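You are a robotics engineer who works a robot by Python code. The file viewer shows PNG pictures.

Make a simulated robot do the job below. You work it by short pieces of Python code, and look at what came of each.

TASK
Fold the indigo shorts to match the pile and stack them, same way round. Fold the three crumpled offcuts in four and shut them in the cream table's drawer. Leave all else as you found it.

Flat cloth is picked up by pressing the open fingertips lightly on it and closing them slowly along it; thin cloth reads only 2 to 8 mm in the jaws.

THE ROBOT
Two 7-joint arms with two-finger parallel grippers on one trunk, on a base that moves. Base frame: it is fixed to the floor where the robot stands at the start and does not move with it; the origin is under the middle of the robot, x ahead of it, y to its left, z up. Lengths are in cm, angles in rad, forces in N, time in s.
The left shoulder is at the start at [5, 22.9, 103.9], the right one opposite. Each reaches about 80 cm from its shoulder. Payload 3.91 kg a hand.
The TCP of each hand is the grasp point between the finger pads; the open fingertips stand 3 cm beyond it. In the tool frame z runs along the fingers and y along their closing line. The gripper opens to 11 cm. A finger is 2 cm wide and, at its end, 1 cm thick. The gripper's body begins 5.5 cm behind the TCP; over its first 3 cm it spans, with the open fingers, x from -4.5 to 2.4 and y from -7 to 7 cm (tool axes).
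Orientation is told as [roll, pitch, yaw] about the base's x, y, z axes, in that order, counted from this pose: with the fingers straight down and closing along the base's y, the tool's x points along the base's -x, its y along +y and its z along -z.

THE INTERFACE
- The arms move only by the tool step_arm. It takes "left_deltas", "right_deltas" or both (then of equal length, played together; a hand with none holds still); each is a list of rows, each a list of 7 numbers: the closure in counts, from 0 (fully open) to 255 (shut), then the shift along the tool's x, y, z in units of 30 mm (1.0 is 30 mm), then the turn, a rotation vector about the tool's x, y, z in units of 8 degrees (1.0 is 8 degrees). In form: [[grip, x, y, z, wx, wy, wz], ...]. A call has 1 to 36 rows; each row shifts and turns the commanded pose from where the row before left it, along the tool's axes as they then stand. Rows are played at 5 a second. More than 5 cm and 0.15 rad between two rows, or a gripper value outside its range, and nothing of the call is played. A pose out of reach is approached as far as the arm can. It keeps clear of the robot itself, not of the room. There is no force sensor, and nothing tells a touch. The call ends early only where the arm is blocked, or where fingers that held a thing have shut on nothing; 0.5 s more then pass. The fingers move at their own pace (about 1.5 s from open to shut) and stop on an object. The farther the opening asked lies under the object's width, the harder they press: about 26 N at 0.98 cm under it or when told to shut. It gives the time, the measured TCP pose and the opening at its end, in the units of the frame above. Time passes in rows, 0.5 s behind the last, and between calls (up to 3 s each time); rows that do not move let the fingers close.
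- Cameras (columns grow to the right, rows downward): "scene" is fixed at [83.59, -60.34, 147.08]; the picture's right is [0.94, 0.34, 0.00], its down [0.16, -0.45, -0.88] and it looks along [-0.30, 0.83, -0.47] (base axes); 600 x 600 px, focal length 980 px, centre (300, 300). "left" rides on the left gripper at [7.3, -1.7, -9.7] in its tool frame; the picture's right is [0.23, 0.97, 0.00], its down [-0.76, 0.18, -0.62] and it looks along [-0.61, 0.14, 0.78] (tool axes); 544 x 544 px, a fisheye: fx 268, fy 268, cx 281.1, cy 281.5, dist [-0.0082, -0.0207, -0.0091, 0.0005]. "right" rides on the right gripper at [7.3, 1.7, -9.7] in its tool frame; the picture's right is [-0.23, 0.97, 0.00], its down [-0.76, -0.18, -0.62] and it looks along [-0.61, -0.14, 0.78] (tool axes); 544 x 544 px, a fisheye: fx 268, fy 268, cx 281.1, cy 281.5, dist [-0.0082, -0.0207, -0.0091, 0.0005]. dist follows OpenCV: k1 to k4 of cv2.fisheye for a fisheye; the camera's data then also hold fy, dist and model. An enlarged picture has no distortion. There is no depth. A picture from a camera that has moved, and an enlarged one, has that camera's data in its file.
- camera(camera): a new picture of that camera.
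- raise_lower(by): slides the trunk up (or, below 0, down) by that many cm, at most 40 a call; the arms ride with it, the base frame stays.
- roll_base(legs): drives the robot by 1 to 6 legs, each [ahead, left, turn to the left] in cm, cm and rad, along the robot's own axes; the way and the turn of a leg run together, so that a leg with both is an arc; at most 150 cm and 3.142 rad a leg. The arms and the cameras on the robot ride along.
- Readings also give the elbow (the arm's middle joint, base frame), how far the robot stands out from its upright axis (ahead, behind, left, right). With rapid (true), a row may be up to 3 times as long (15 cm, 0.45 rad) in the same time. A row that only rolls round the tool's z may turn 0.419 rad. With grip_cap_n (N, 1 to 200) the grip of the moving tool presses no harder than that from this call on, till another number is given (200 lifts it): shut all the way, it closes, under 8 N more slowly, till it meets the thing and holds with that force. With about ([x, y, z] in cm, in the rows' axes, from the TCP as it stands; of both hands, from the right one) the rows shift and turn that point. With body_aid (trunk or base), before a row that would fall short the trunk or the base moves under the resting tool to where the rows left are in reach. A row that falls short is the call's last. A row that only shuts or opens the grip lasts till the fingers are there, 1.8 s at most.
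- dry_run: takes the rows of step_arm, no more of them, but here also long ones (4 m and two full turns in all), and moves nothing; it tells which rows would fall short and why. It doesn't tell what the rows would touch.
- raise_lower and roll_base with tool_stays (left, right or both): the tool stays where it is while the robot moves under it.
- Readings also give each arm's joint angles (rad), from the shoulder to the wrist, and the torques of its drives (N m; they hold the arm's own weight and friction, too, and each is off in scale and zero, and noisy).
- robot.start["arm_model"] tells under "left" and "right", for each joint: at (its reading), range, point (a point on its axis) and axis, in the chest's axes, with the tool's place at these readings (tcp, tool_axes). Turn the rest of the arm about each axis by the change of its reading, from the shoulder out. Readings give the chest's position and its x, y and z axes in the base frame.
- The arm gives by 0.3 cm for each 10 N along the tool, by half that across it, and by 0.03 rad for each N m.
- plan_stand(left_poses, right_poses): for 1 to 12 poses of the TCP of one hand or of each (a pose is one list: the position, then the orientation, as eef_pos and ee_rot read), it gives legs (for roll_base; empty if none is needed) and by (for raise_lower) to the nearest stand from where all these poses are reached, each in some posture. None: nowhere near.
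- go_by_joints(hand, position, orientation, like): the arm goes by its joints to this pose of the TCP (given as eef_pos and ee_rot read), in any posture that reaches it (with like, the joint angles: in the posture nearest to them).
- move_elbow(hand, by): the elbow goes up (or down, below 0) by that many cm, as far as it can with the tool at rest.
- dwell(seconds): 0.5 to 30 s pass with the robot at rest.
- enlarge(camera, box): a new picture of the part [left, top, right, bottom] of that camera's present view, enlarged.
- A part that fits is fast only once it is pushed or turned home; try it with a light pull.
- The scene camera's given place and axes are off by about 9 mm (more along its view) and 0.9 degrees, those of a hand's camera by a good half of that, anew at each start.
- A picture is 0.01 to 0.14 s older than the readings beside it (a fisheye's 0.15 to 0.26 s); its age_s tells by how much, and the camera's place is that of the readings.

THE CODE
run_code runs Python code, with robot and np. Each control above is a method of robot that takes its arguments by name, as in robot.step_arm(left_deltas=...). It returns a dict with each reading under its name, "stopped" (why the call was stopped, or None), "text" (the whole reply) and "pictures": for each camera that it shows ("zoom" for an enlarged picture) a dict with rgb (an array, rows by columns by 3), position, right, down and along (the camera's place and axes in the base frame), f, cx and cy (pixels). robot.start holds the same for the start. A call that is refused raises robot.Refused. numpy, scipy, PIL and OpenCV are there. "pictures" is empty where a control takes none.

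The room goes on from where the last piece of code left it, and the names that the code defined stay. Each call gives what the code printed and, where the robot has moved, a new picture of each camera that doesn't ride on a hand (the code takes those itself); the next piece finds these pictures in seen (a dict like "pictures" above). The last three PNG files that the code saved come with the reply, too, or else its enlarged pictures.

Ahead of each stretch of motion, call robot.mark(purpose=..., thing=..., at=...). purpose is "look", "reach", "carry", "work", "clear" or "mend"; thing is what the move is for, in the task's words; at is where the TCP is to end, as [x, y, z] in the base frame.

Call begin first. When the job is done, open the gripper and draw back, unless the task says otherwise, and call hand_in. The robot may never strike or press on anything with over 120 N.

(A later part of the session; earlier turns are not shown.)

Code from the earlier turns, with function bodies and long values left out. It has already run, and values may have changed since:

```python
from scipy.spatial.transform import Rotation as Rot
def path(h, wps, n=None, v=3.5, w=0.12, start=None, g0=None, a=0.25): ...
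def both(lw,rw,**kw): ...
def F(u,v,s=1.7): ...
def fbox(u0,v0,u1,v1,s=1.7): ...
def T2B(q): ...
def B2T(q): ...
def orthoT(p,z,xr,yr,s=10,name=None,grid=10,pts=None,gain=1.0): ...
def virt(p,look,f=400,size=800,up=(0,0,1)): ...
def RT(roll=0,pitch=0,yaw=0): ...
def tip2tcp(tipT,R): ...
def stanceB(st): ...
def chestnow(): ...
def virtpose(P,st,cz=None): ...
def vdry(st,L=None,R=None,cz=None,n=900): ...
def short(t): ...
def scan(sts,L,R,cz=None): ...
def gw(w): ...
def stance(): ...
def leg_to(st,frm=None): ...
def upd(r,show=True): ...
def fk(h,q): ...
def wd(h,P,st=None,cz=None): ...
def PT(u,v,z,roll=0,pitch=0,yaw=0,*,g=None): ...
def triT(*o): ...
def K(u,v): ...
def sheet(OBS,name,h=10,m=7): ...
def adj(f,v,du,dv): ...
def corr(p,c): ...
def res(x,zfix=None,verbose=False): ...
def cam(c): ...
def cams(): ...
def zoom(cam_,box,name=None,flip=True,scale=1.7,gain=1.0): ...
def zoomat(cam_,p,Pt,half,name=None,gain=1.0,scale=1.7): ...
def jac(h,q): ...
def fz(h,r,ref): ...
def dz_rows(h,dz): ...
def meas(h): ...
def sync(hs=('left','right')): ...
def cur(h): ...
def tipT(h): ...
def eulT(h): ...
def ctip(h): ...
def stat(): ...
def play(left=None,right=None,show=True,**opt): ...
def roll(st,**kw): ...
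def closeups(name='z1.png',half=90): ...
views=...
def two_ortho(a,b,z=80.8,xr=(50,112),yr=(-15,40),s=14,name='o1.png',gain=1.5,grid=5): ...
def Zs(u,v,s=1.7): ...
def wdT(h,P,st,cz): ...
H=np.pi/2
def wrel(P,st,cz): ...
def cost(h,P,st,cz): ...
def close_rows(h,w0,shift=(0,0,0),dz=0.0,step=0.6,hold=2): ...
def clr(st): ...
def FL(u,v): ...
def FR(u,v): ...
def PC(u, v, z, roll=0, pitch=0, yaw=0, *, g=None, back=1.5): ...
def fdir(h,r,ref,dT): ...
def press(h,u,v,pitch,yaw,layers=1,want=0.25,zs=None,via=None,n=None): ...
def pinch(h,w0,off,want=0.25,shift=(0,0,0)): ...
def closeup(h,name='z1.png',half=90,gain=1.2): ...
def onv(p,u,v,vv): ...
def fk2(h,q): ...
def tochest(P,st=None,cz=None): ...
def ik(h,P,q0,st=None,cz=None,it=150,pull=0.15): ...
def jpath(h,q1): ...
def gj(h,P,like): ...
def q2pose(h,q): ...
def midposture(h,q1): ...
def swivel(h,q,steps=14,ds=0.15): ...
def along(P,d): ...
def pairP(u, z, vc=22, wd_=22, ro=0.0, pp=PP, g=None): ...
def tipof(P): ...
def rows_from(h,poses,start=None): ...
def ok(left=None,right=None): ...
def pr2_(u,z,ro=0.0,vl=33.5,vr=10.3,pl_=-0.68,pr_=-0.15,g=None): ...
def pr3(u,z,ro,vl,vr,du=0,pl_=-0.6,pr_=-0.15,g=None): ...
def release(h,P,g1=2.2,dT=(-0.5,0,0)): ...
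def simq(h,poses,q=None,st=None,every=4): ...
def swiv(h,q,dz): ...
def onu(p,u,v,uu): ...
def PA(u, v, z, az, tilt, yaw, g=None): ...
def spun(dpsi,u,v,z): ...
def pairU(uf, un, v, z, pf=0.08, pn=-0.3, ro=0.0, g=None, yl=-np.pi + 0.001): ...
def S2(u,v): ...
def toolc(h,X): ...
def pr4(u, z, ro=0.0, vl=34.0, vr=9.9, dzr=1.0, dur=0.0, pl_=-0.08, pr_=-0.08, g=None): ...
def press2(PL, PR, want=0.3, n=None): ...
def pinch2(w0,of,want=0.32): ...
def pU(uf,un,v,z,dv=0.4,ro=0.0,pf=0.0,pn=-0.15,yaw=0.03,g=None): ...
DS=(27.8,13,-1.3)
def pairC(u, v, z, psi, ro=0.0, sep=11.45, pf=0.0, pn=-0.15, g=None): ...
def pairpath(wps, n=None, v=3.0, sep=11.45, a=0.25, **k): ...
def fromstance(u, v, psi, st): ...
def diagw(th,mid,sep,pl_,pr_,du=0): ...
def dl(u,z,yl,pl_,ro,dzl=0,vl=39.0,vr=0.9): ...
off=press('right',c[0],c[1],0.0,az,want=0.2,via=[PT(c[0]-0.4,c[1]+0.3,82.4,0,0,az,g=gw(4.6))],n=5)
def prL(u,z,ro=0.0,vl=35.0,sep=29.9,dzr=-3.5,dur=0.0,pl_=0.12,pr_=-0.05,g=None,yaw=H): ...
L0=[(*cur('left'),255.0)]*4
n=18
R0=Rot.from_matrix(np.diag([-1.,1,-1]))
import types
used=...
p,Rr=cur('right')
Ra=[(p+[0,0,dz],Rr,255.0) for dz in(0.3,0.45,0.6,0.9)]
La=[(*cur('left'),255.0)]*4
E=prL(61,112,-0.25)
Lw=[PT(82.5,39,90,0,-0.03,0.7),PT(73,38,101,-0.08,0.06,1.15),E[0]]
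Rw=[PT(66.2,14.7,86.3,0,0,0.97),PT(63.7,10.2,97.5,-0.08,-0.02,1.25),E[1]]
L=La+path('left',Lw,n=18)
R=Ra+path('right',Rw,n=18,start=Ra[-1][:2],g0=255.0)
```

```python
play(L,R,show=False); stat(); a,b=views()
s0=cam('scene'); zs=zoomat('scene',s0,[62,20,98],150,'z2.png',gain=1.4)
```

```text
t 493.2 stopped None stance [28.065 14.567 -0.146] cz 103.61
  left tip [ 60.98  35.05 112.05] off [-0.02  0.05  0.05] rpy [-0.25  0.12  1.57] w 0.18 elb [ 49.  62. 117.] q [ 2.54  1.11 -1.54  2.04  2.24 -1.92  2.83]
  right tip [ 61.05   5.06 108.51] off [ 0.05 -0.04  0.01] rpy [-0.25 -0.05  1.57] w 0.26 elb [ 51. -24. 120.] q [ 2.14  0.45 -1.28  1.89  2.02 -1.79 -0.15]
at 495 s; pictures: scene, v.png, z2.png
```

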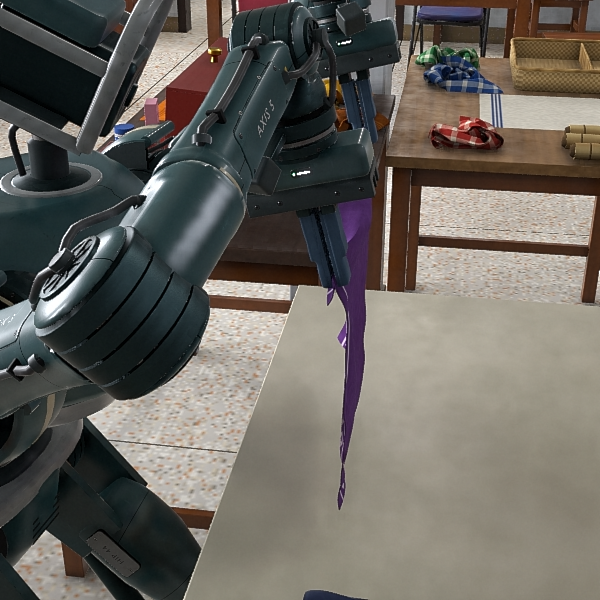

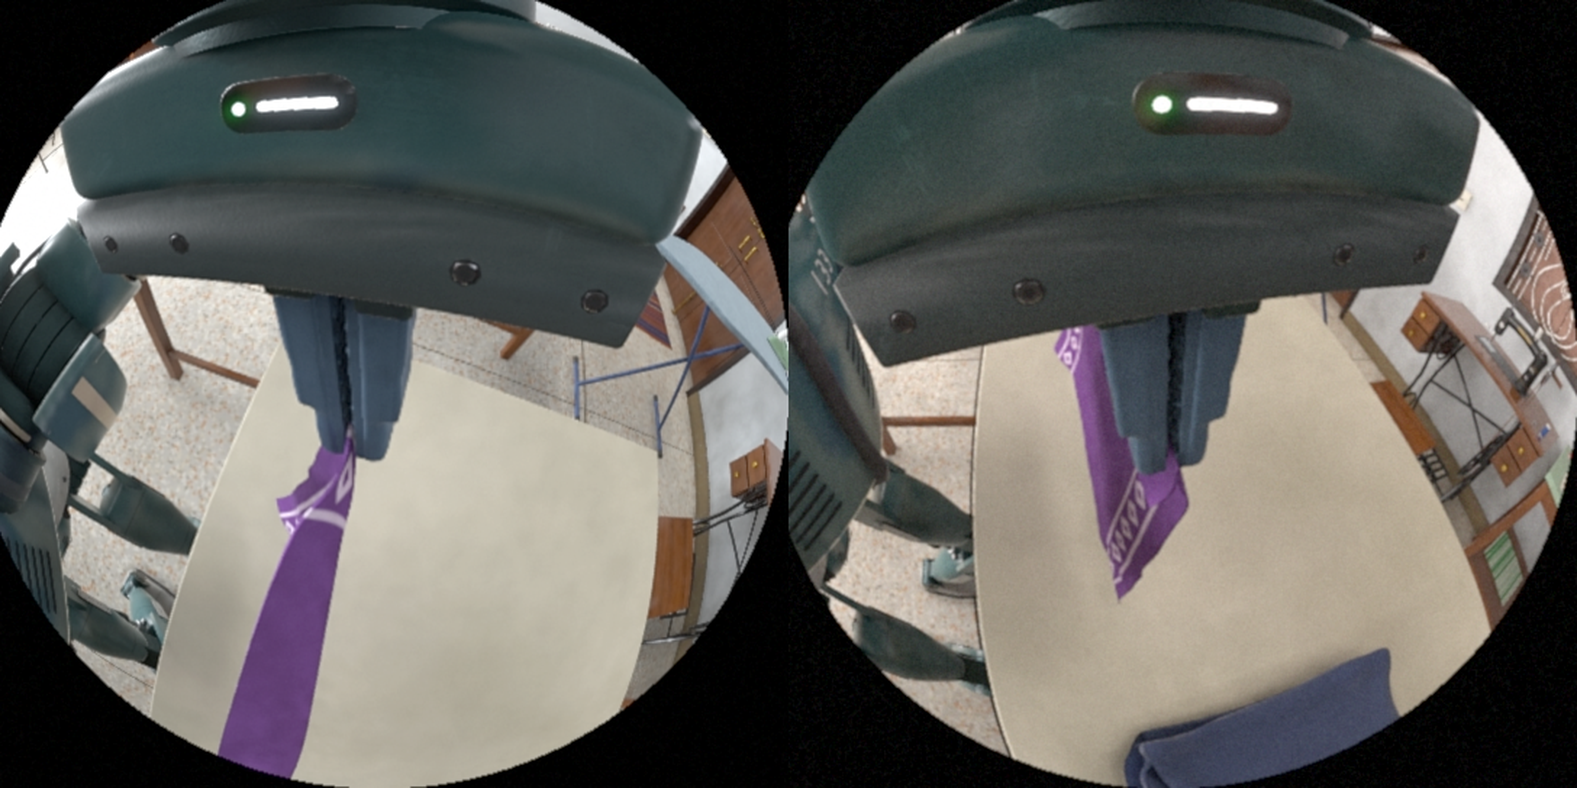

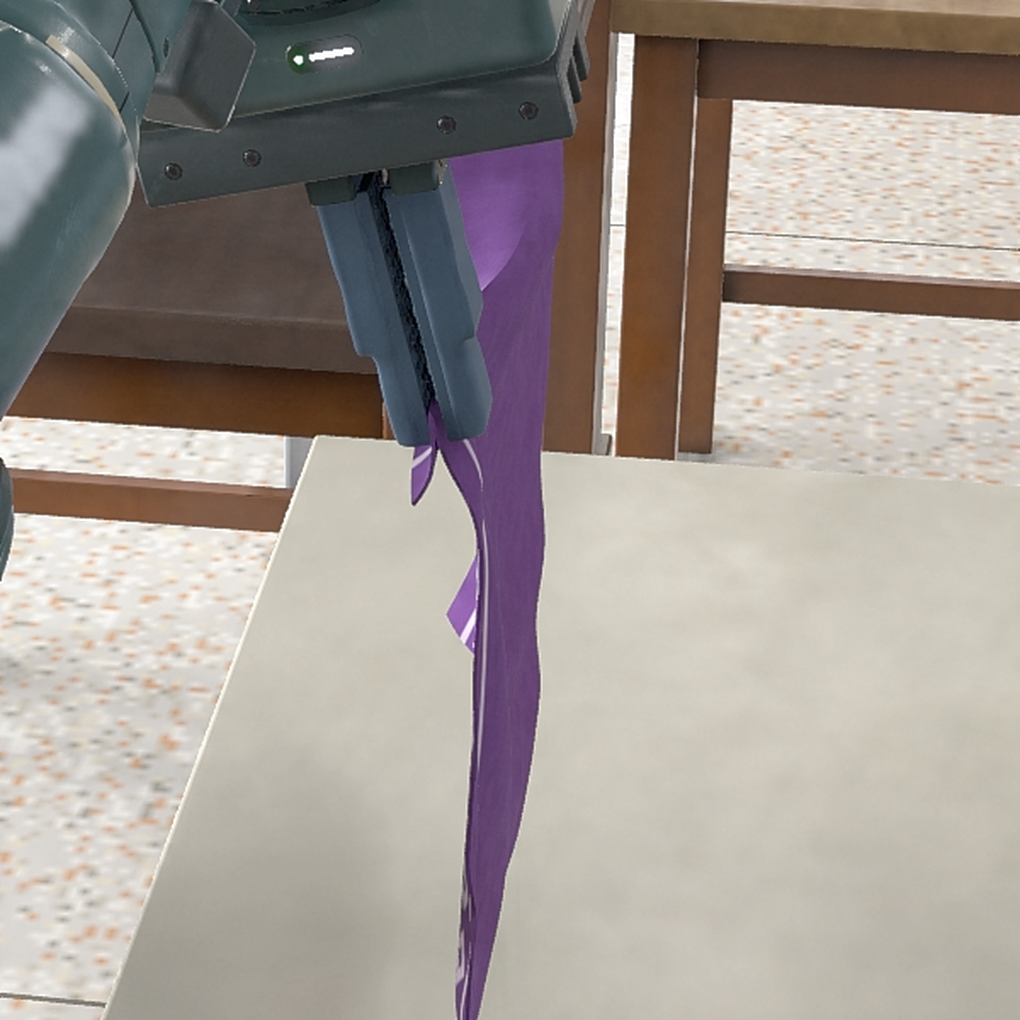

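```python
zs2=zoom('scene',[300,440,380,520],'z2.png',gain=1.4)
print('C',triT((b,*FR(1119,601)),(s0,339.5,510)))
print('B',triT((a,*FL(277,500)),(zs,*Zs(447,617))), triT((b,*FR(1055,350)),(zs,*Zs(447,617))))
c=FL(315,500); zl=zoom('left',[c[0]-50,c[1]-50,c[0]+50,c[1]+50],'z1.png',gain=1.4)
c=FR(1120,460); zr=zoom('right',[c[0]-110,c[1]-110,c[0]+110,c[1]+110],'z3.png',gain=1.4)
```

```text
C (array([62.37,  4.26, 82.83]), [0.01, 0.01])
B (array([57.42, 35.93, 85.01]), [0.82, 0.82]) (array([58.74, 34.19, 86.17]), [0.34, 0.34])
at 495 s; pictures: z2.png, z1.png, z3.png
```

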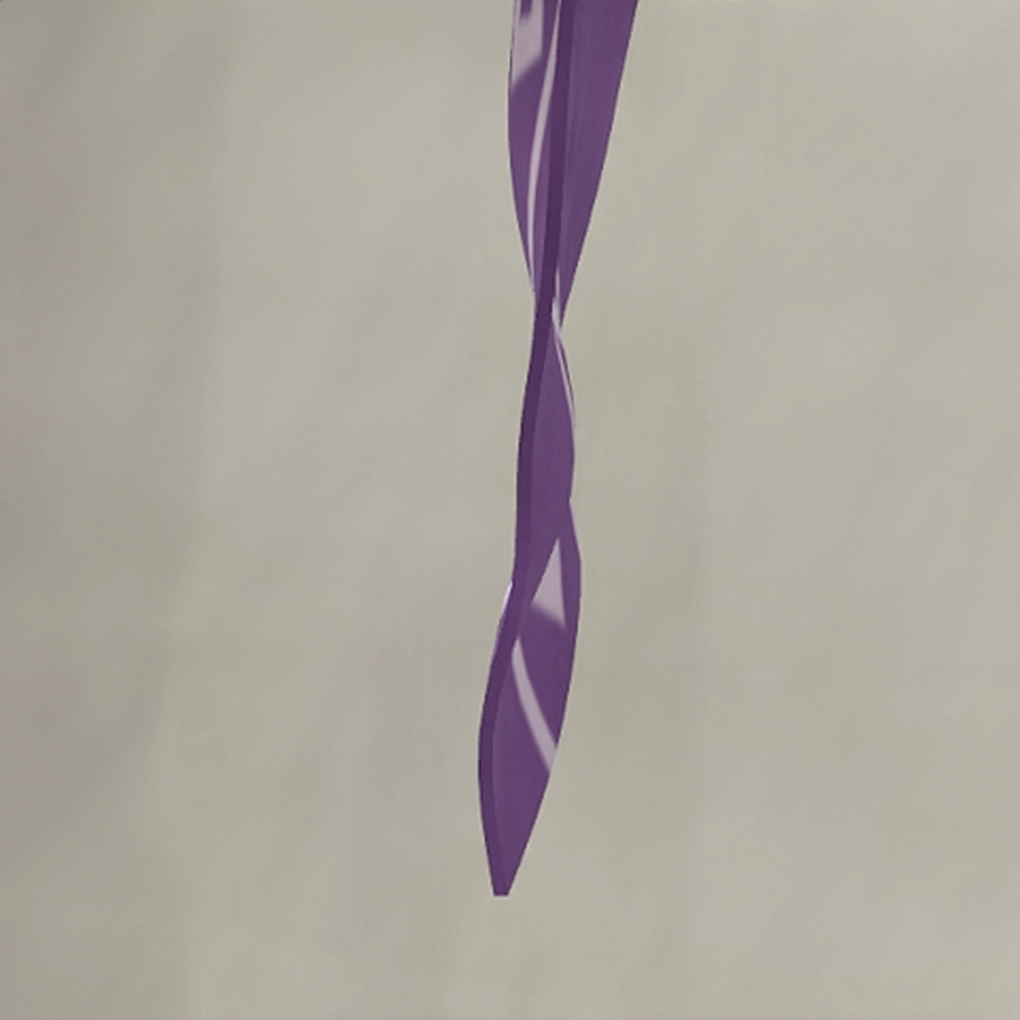

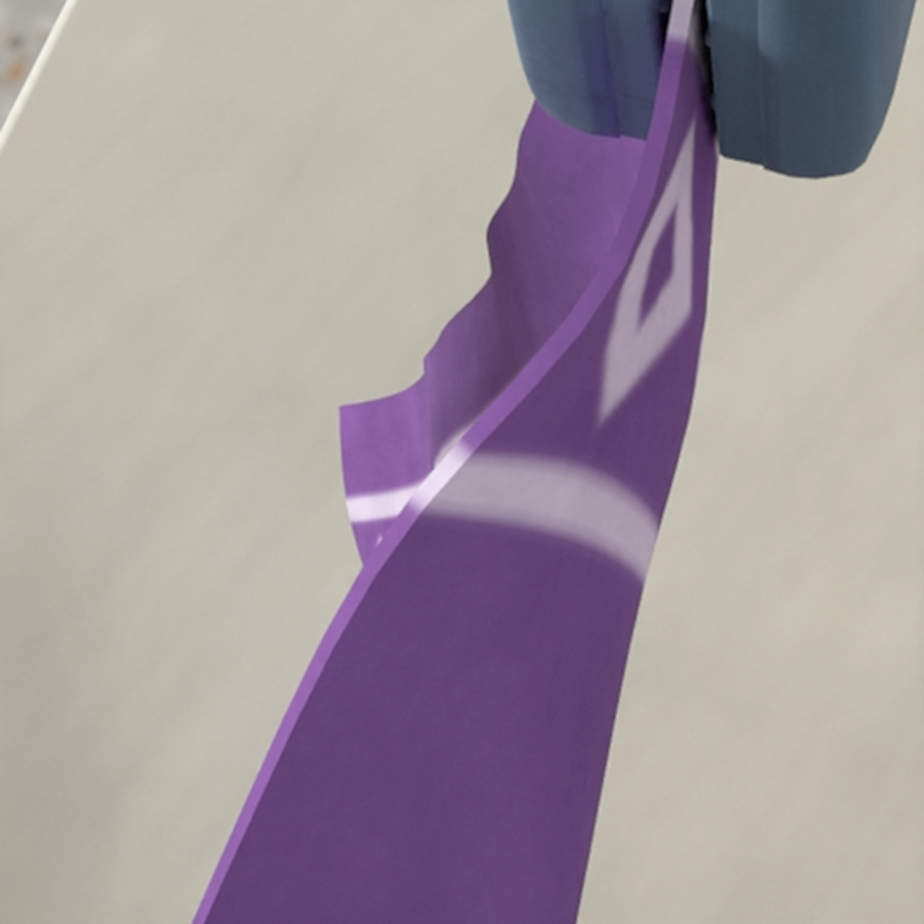

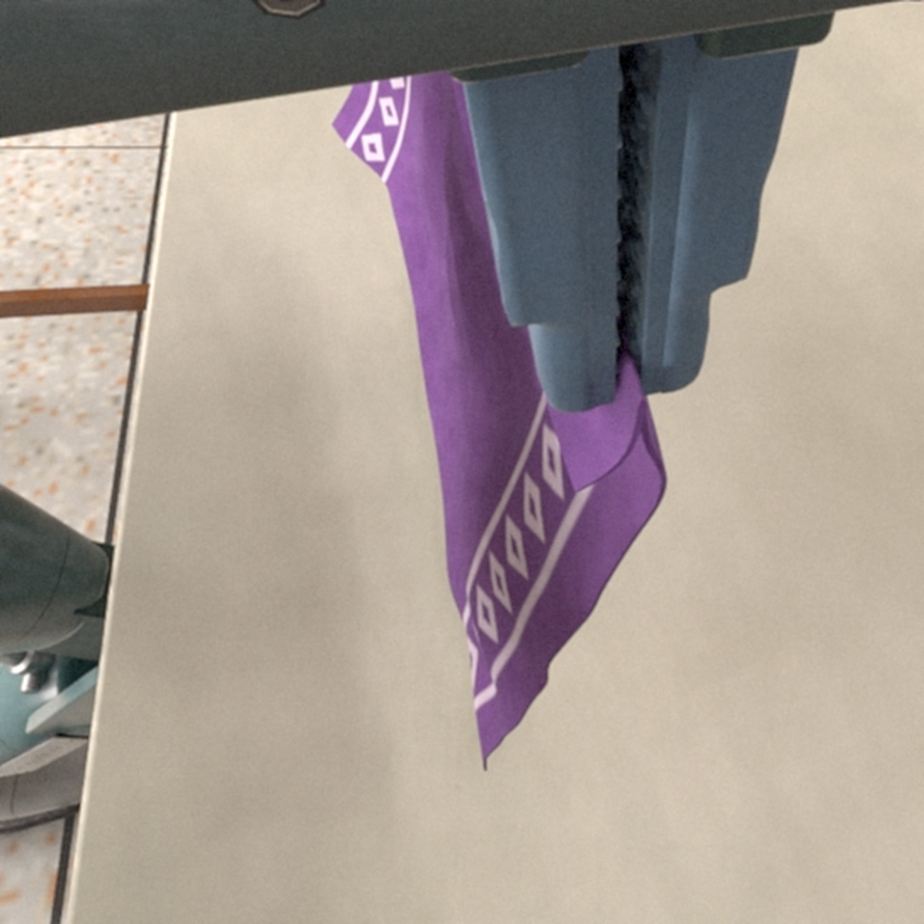

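```python
kw=dict(sep=30.3,dzr=-0.8,vl=35.1)
W=[prL(61.2,107.6,-0.2,**kw),prL(64.2,106.3,-0.17,**kw),prL(67.5,104.1,-0.12,**kw),prL(73.7,97.9,-0.03,**kw),prL(81.7,91.6,0.05,**kw)]
L,R=both([w[0] for w in W],[w[1] for w in W],v=2.3)
robot.mark(purpose='work',thing='purple offcut',at=W[-1][1][0].tolist())
print(len(L),wd('left',L[-1]),wd('right',R[-1]))
if ok(L,R):
    play(L,R,show=False); stat(); a,b=views()
    two_ortho(a,b,z=80.3,xr=(52,90),yr=(-4,44),s=16,name='o1.png')
    s0=cam('scene'); zs=zoom('scene',[270,270,600,600],None); orthoT(zs,80.3,(52,90),(-4,44),s=20,name='o2.png',grid=5,gain=1.6)
```

```text
18 47.5 55.3
every row is in reach
t 499.5 stopped None stance [28.067 14.577 -0.146] cz 103.7
  left tip [81.69 35.18 91.58] off [-0.01  0.08 -0.02] rpy [0.04 0.12 1.57] w 0.18 elb [ 59.  56. 111.] q [ 1.96  0.89 -1.84  1.5   1.93 -1.58  2.3 ]
  right tip [81.7   4.76 90.87] off [ 0.   -0.04  0.07] rpy [ 0.05 -0.05  1.57] w 0.26 elb [ 60. -15. 109.] q [ 1.74  0.13 -1.56  1.01  1.77 -1.69 -0.81]
at 499 s; pictures: scene, v.png, o1.png, o2.png
```

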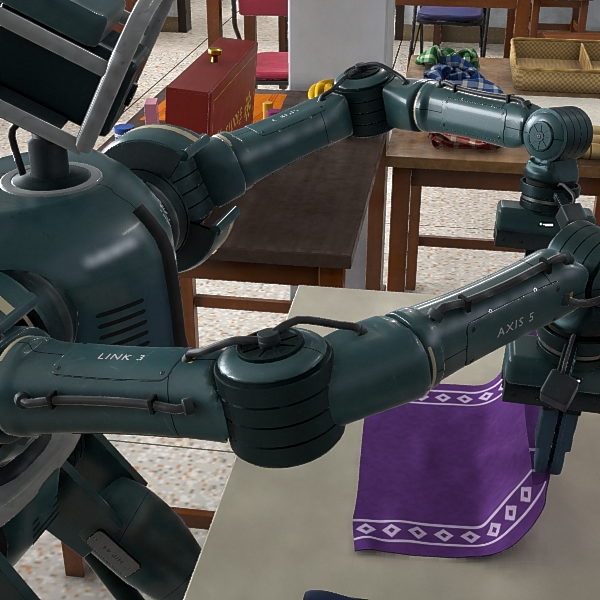

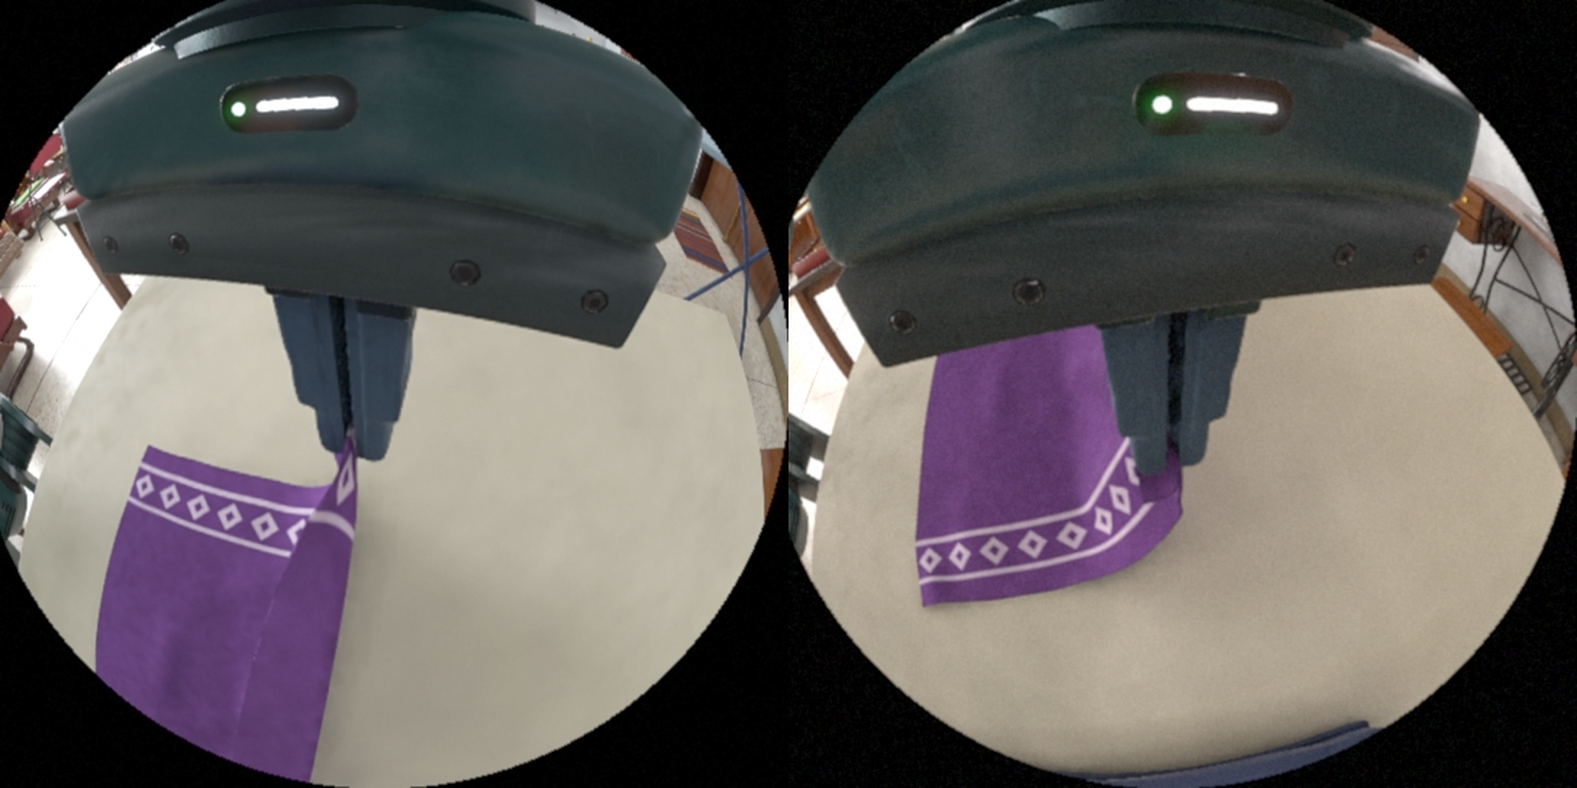

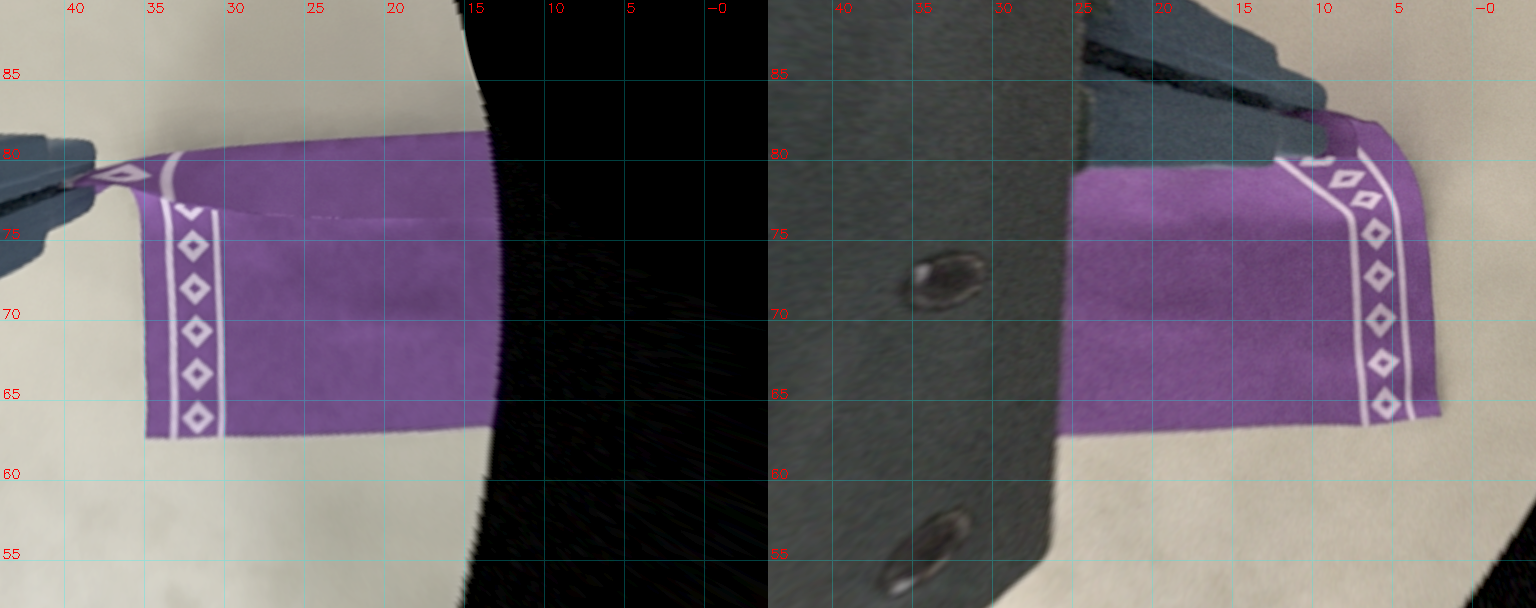

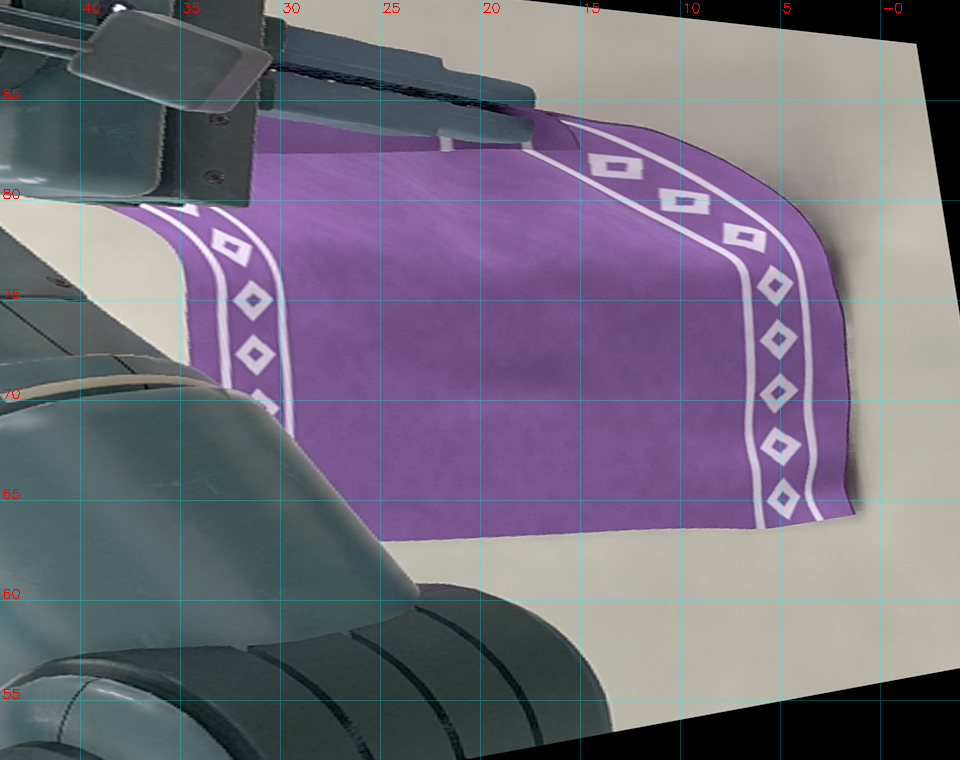

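```python
def pr5(u,z,rl,rr,vl=34.0,vr=3.6,dur=2.0,dzr=-0.3,g=None): return PT(u,vl,z,rl,0.1,H,g=g),PT(u+dur,vr,z+dzr,rr,-0.05,H,g=g)
W=[pr5(77.8,91.3,0,0.08,34.7,4.3,0.6,-0.6),pr5(71.5,88.2,-0.15,0.15,34.3,3.9,1.3),pr5(66.8,85.4,-0.25,0.22,dur=1.8),pr5(64.7,83.7,-0.3,0.25)]
L,R=both([w[0] for w in W],[w[1] for w in W],v=2.3)
robot.mark(purpose='work',thing='purple offcut',at=W[-1][1][0].tolist())
if ok(L,R):
    play(L,R,show=False); stat(); a,b=views()
    two_ortho(a,b,z=80.5,xr=(54,86),yr=(-4,44),s=16,name='o1.png')
    zs=zoom('scene',[310,350,540,580],'z2.png',gain=1.5)
```

```text
left hand would fall short: row 12 (row 12: joint 4 at its end (1 is at the shoulder); short by 0.7 cm and 0.017 rad; the last pose is in reach with the trunk moved by -5.0 cm; with body_aid the robot looks for a place from which the rows are in reach)
at 499 s; pictures: scene
```

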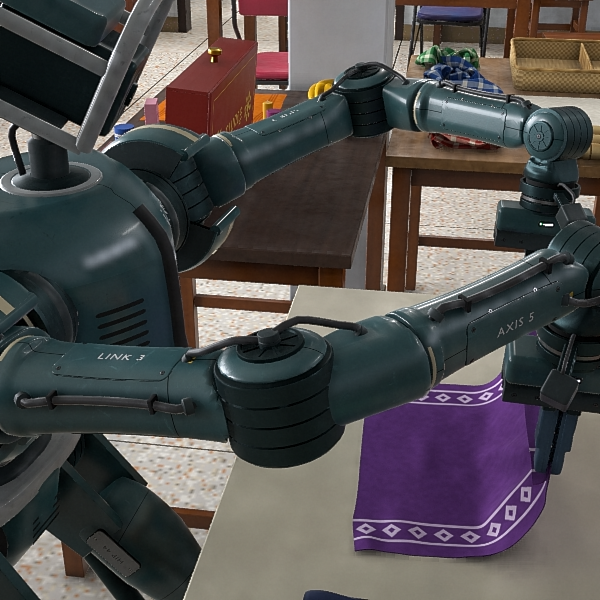

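```python
W=[pr5(77.8,91.3,0,0.08,34.7,4.3,0.6,-0.6),pr5(71.5,88.2,-0.08,0.15,34.3,3.9,1.3),pr5(66.8,85.4,-0.14,0.22,dur=1.8),pr5(64.7,83.7,-0.17,0.25)]
L,R=both([w[0] for w in W],[w[1] for w in W],v=2.3)
print(wd('left',L[-1]))
if ok(L,R):
    play(L,R,show=False); stat(); a,b=views()
    two_ortho(a,b,z=80.5,xr=(54,86),yr=(-4,44),s=16,name='o1.png')
    zs=zoom('scene',[310,350,540,580],'z2.png',gain=1.5)
```

```text
24.7
every row is in reach
t 502.4 stopped None stance [28.065 14.567 -0.146] cz 103.69
  left tip [64.66 34.07 83.72] off [-0.04  0.07  0.02] rpy [-0.17  0.1   1.57] w 0.18 elb [ 50.  64. 107.] q [ 2.    1.3  -1.96  2.44  1.52 -1.36  2.87]
  right tip [66.77  3.57 83.44] off [ 0.07 -0.03  0.04] rpy [ 0.25 -0.05  1.58] w 0.26 elb [ 57. -23. 105.] q [ 1.61  0.41 -1.59  1.66  1.85 -1.63 -0.46]
at 503 s; pictures: scene, v.png, o1.png, z2.png
```

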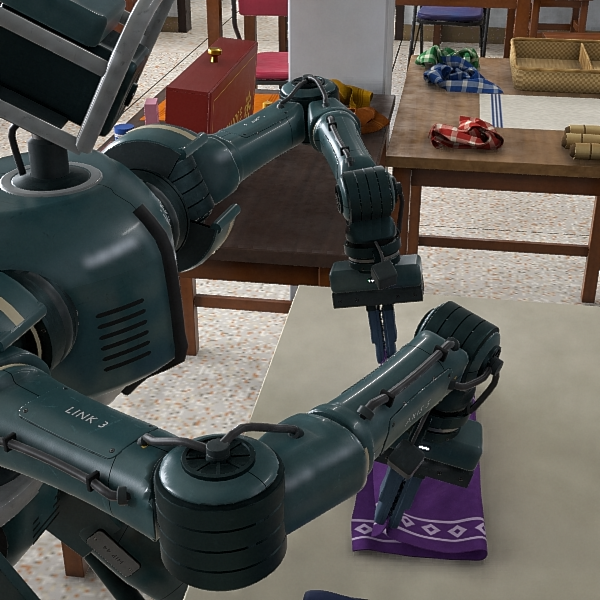

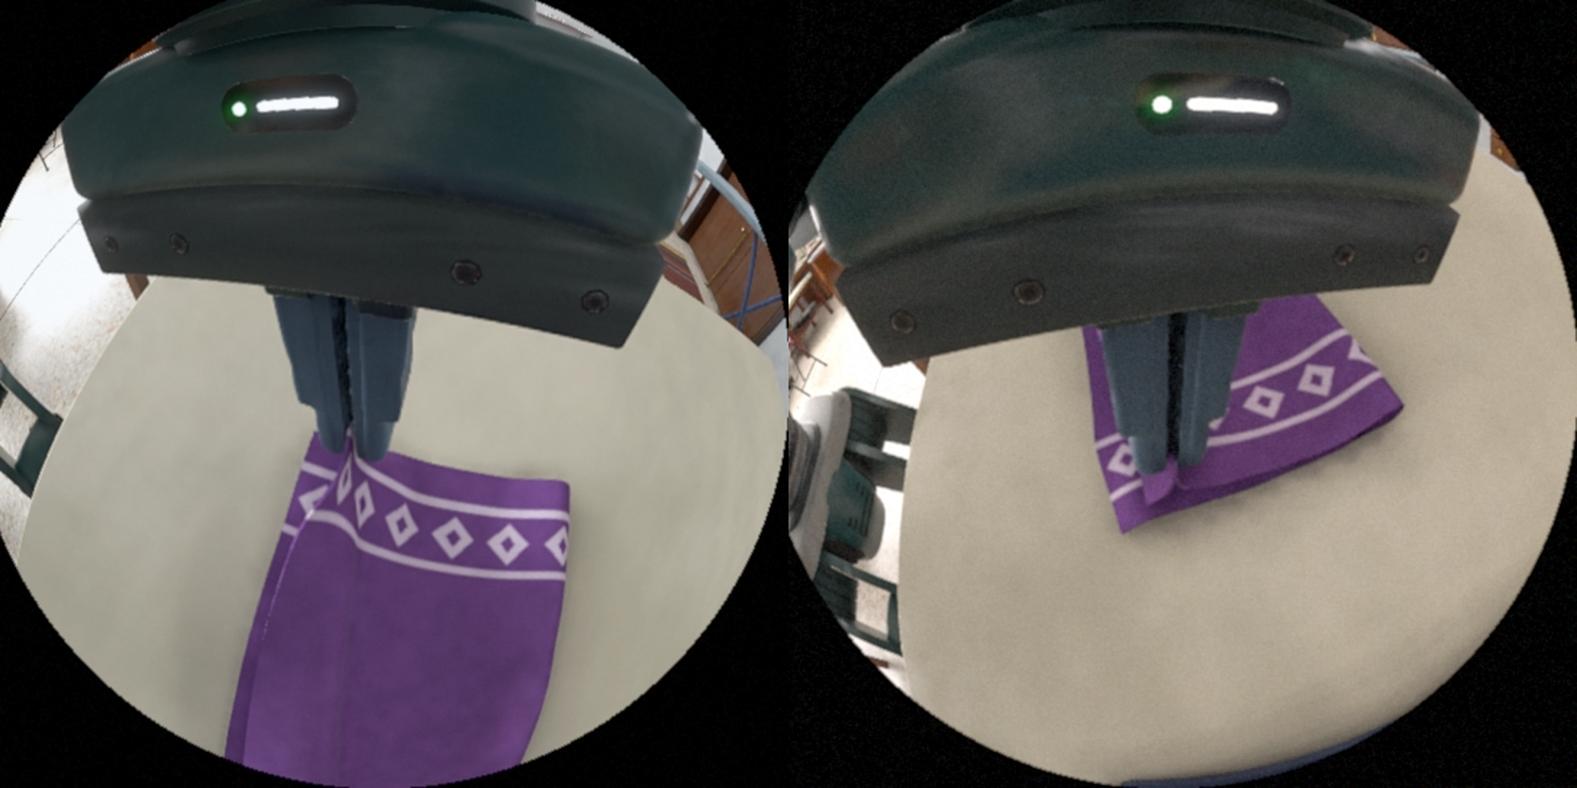

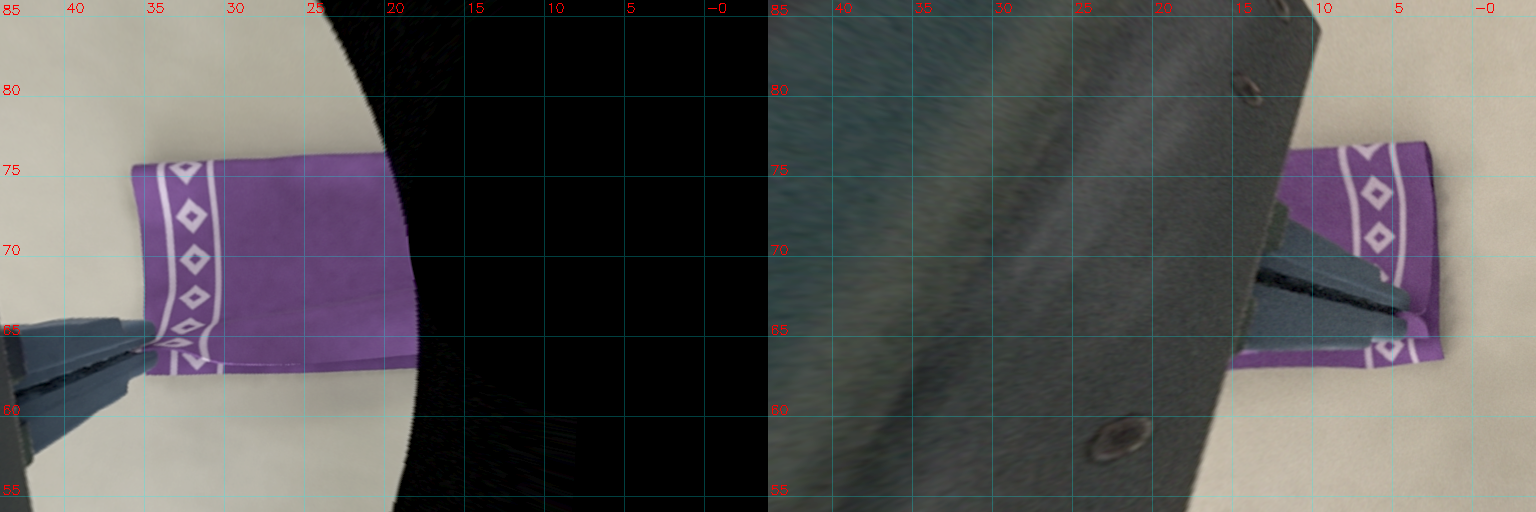

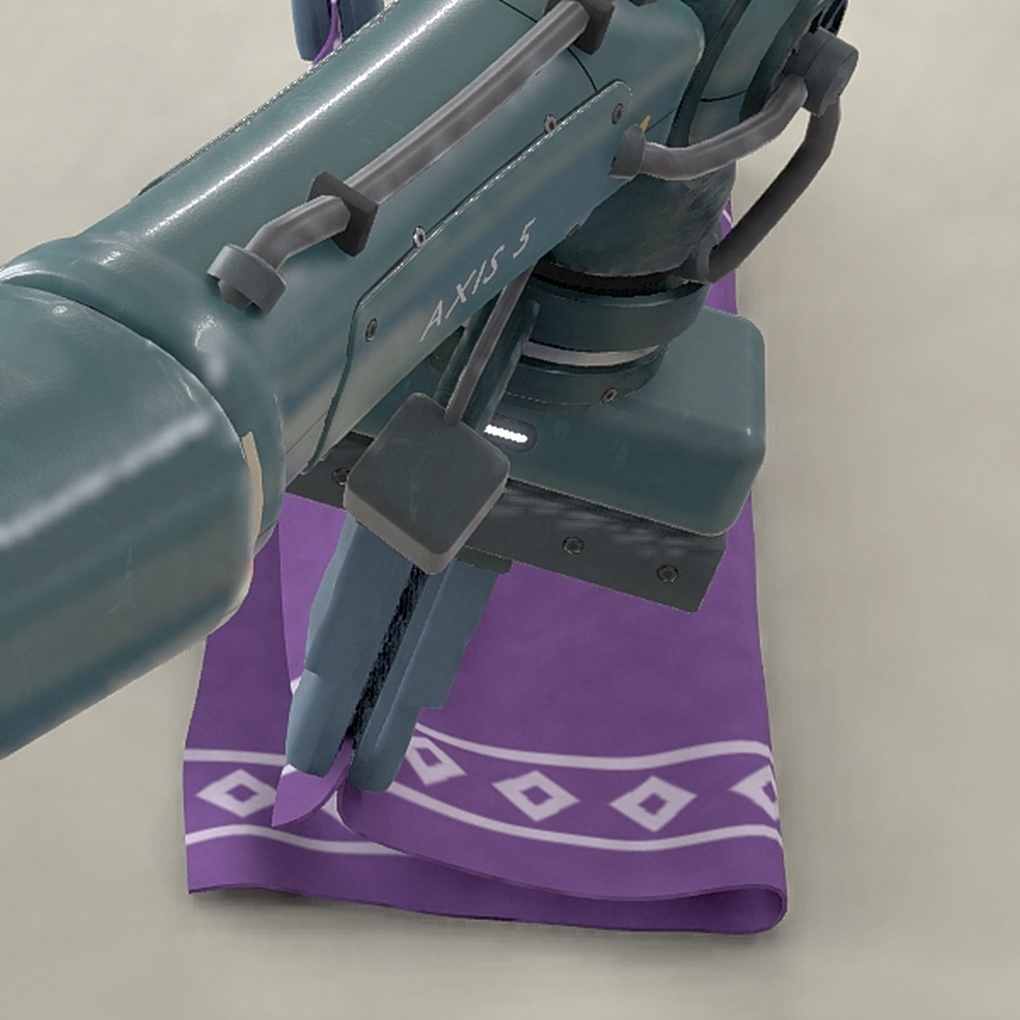

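```python
E=(PT(64.75,34.0,81.5,-0.17,0.1,H),PT(66.8,3.55,81.1,0.15,-0.05,H))
L,R=both([E[0]],[E[1]],n=4)
L+=release('left',E[0],dT=(-0.6,0,0.2)); R+=release('right',E[1],dT=(-0.2,0,0.3))
robot.mark(purpose='work',thing='purple offcut',at=E[1][0].tolist())
if ok(L,R):
    play(L,R,show=False); stat(); a,b=views()
    two_ortho(a,b,z=80.5,xr=(54,86),yr=(-4,44),s=16,name='o1.png')
    zs=zoom('scene',[310,350,540,580],'z2.png',gain=1.5)
```

```text
every row is in reach
t 504.5 stopped None stance [28.065 14.567 -0.146] cz 103.69
  left tip [64.13 34.17 81.64] off [-0.02  0.17 -0.06] rpy [-0.17  0.09  1.57] w 2.85 elb [ 50.  64. 107.] q [ 1.94  1.31 -1.98  2.46  1.44 -1.32  2.89]
  right tip [66.62  3.55 81.48] off [0.02 0.   0.08] rpy [ 0.15 -0.05  1.57] w 2.85 elb [ 56. -24. 104.] q [ 1.59  0.44 -1.61  1.77  1.74 -1.55 -0.4 ]
at 504 s; pictures: scene, v.png, o1.png, z2.png
```

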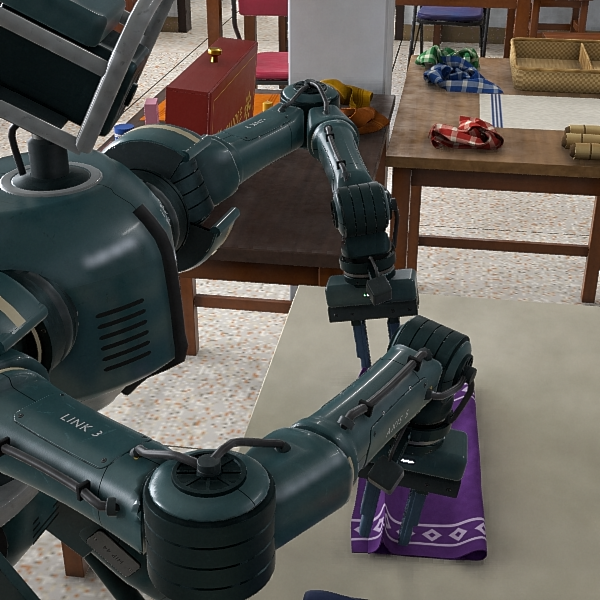

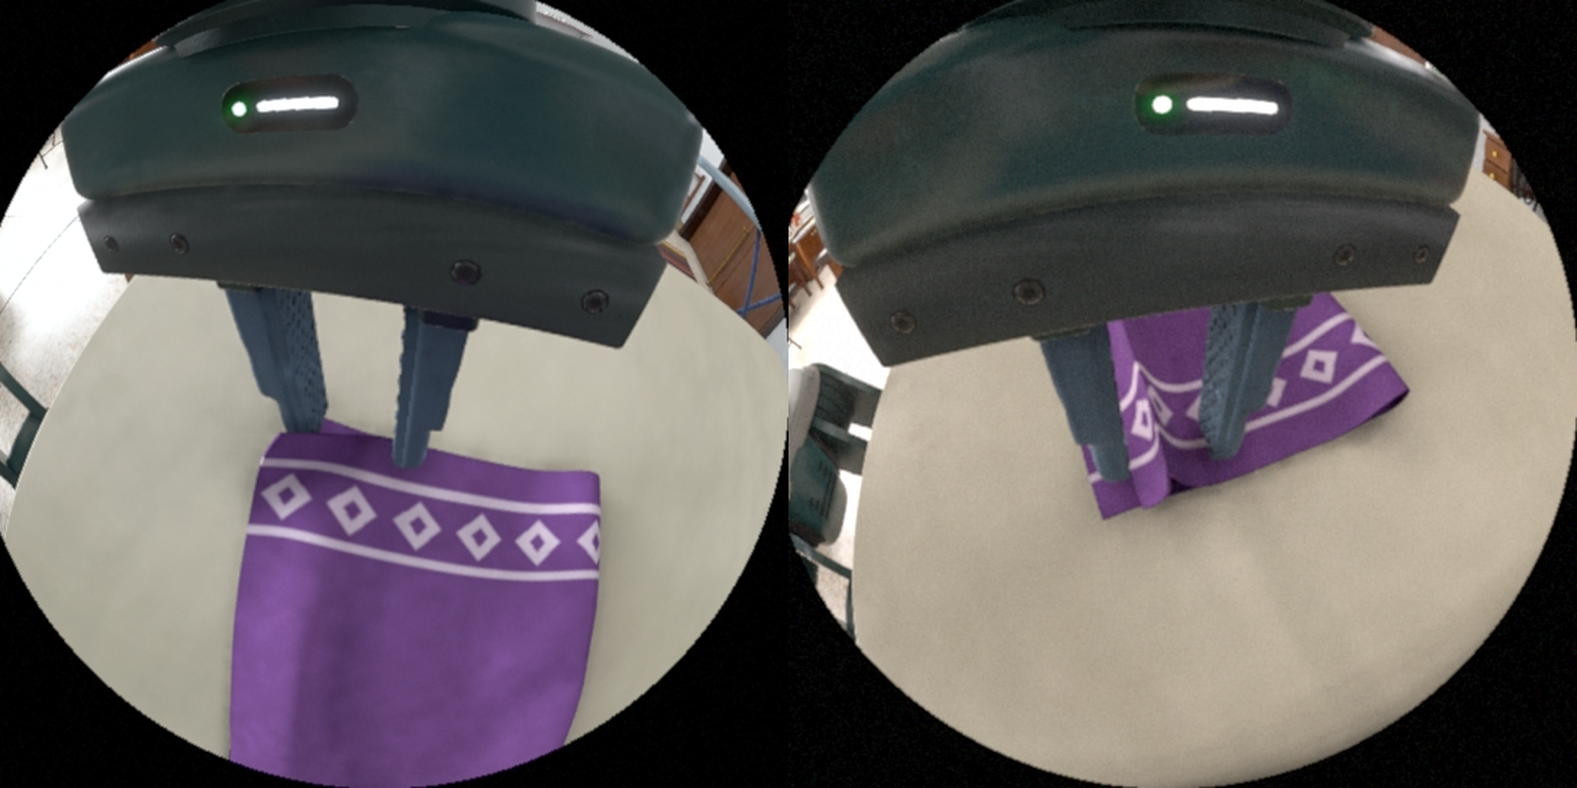

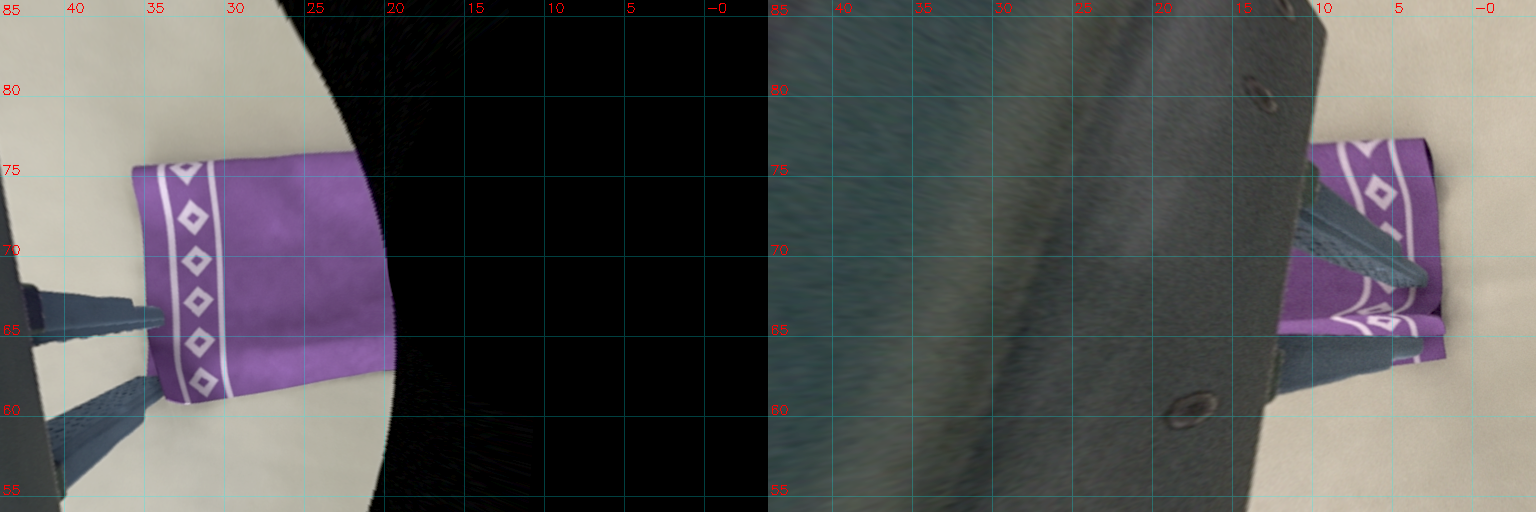

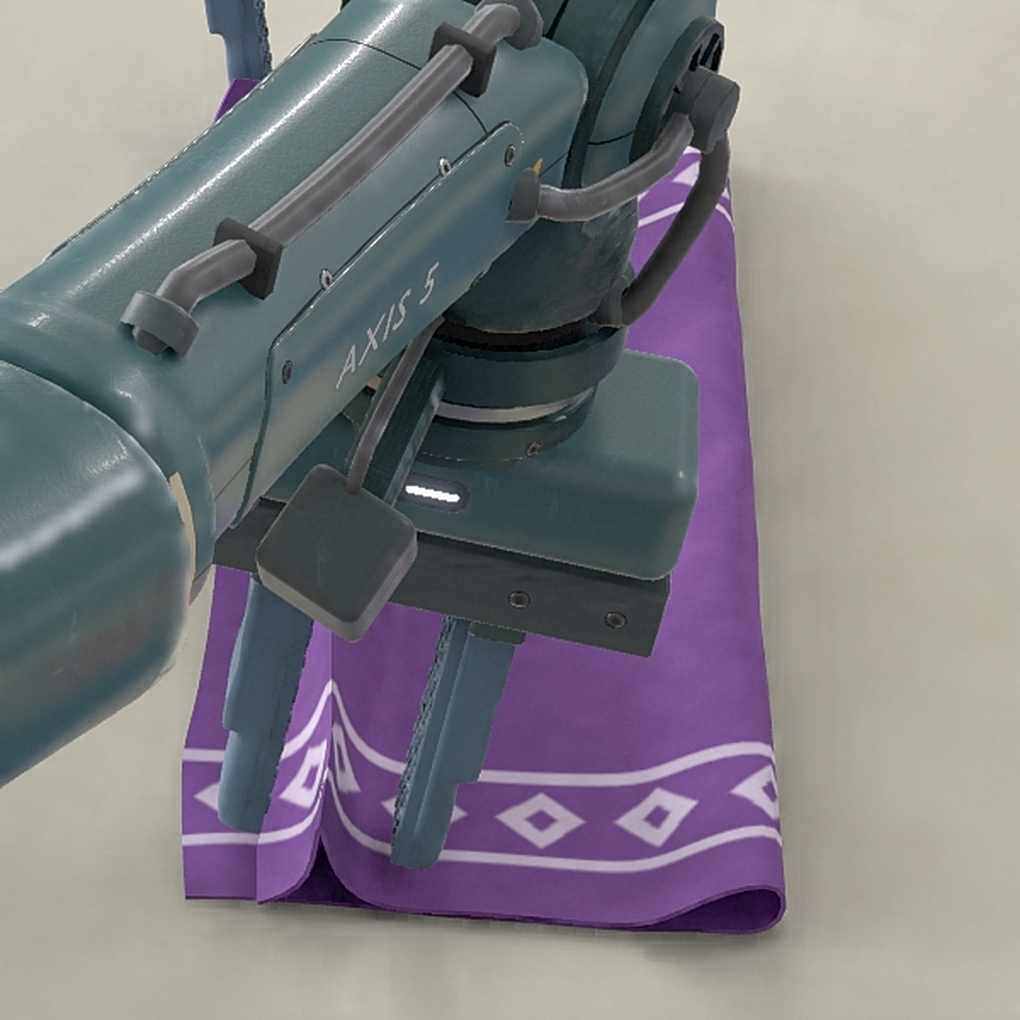

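```python
kk=dict(sep=8.2,pf=-0.05,pn=-0.24)
Eg=pairC(69.4,18.45,84.5,np.pi+0.04,g=gw(4.4),**kk)
Lw=[PT(64.2,33.5,85,-0.13,0.08,1.45,g=gw(3.4)),PT(65,27,86,-0.05,0.0,0.75),Eg[0]]
Rw=[PT(67,3.8,85,0.12,-0.07,1.7,g=gw(3.4)),PT(72,9.5,86,0.05,-0.17,2.45),Eg[1]]
L,R=both(Lw,Rw,w=0.135,v=3)
print(len(L),wd('left',L[-1]),wd('right',R[-1]),max((L[i][1].inv()*L[i+1][1]).magnitude() for i in range(len(L)-1)),max((R[i][1].inv()*R[i+1][1]).magnitude() for i in range(len(L)-1)))
ok(L,R); ql=simq('left',L); qr=simq('right',R)
u_,v_,ps_=fromstance(38.2,-34,0,DS); print(u_,v_,ps_)
L2,R2=pairpath([(69.4,18.45,80.5,np.pi+0.04,0),(69.4,18.45,97,np.pi-0.2,0),(u_,v_,102,ps_,0.35)],**kk); print(len(L2))
ok(L+L2,R+R2); ql=simq('left',L+L2); qr=simq('right',R+R2)
```

```text
16 33.4 56.3 0.125044460664315 0.13021710420814975
every row is in reach
0 [ 1.96  1.3  -1.97  2.45  1.49 -1.34  2.85] [15. 52.  3.]
4 [ 2.01  1.16 -1.9   2.37  1.69 -1.41  2.52] [18. 51.  5.]
8 [ 1.97  0.9  -1.85  2.26  1.75 -1.41  2.16] [24. 46.  8.]
12 [ 1.92  0.67 -1.82  2.16  1.73 -1.39  1.81] [29. 41.  8.]
15 [ 1.89  0.58 -1.81  2.12  1.72 -1.39  1.68] [31. 38.  8.]
0 [ 1.6   0.45 -1.6   1.77  1.75 -1.56 -0.43] [ 34. -34.   1.]
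4 [ 1.64  0.38 -1.54  1.67  1.79 -1.62 -0.82] [ 34. -33.   2.]
8 [ 1.61  0.18 -1.51  1.4   1.78 -1.67 -1.4 ] [ 36. -27.   1.]
12 [ 1.6  -0.08 -1.51  1.09  1.77 -1.74 -1.95] [ 36. -18.   1.]
15 [ 1.59 -0.2  -1.52  0.93  1.75 -1.76 -2.17] [ 35. -15.   1.]
75.25162194798507 5.049505101764748 1.1540000000000001
29
every row is in reach
0 [ 1.96  1.3  -1.97  2.45  1.49 -1.34  2.85] [15. 52.  3.]
4 [ 2.01  1.16 -1.9   2.37  1.69 -1.41  2.52] [18. 51.  5.]
8 [ 1.97  0.9  -1.85  2.26  1.75 -1.41  2.16] [24. 46.  8.]
12 [ 1.92  0.67 -1.82  2.16  1.73 -1.39  1.81] [29. 41.  8.]
16 [ 1.83  0.57 -1.86  2.12  1.63 -1.34  1.7 ] [31. 38.  6.]
20 [ 1.96  0.6  -1.74  2.1   1.82 -1.46  1.58] [30. 39. 10.]
24 [ 2.08  0.62 -1.61  2.01  2.   -1.62  1.32] [28. 39. 13.]
28 [ 2.08  0.61 -1.56  1.95  2.01 -1.69  1.03] [28. 39. 13.]
32 [ 2.06  0.53 -1.52  1.85  1.96 -1.75  0.64] [29. 37. 13.]
36 [ 2.03  0.45 -1.49  1.74  1.84 -1.75  0.16] [31. 34. 13.]
40 [ 1.98  0.38 -1.47  1.65  1.71 -1.65 -0.32] [32. 33. 12.]
44 [ 1.95  0.36 -1.45  1.59  1.67 -1.58 -0.57] [33. 32. 11.]
0 [ 1.6   0.45 -1.6   1.77  1.75 -1.56 -0.43] [ 34. -34.   1.]
4 [ 1.64  0.38 -1.54  1.67  1.79 -1.62 -0.82] [ 34. -33.   2.]
8 [ 1.61  0.18 -1.51  1.4   1.78 -1.67 -1.4 ] [ 36. -27.   1.]
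12 [ 1.6  -0.08 -1.51  1.09  1.77 -1.74 -1.95] [ 36. -18.   1.]
16 [ 1.54 -0.2  -1.55  0.93  1.72 -1.71 -2.18] [ 35. -15.  -1.]
20 [ 1.66 -0.19 -1.47  0.93  1.8  -1.81 -2.09] [ 35. -15.   3.]
24 [ 1.8  -0.18 -1.38  0.87  1.89 -1.91 -1.92] [ 34. -15.   7.]
28 [ 1.81 -0.05 -1.35  1.01  1.93 -1.87 -1.62] [ 35. -19.   8.]
32 [ 1.82  0.16 -1.33  1.26  1.94 -1.74 -1.22] [ 35. -26.   8.]
36 [ 1.86  0.39 -1.35  1.55  1.86 -1.6  -0.72] [ 33. -33.   9.]
40 [ 1.93  0.53 -1.41  1.76  1.71 -1.54 -0.21] [ 31. -37.  10.]
44 [ 1.98  0.54 -1.45  1.82  1.64 -1.57  0.05] [ 30. -37.  11.]
at 504 s; pictures: scene
```

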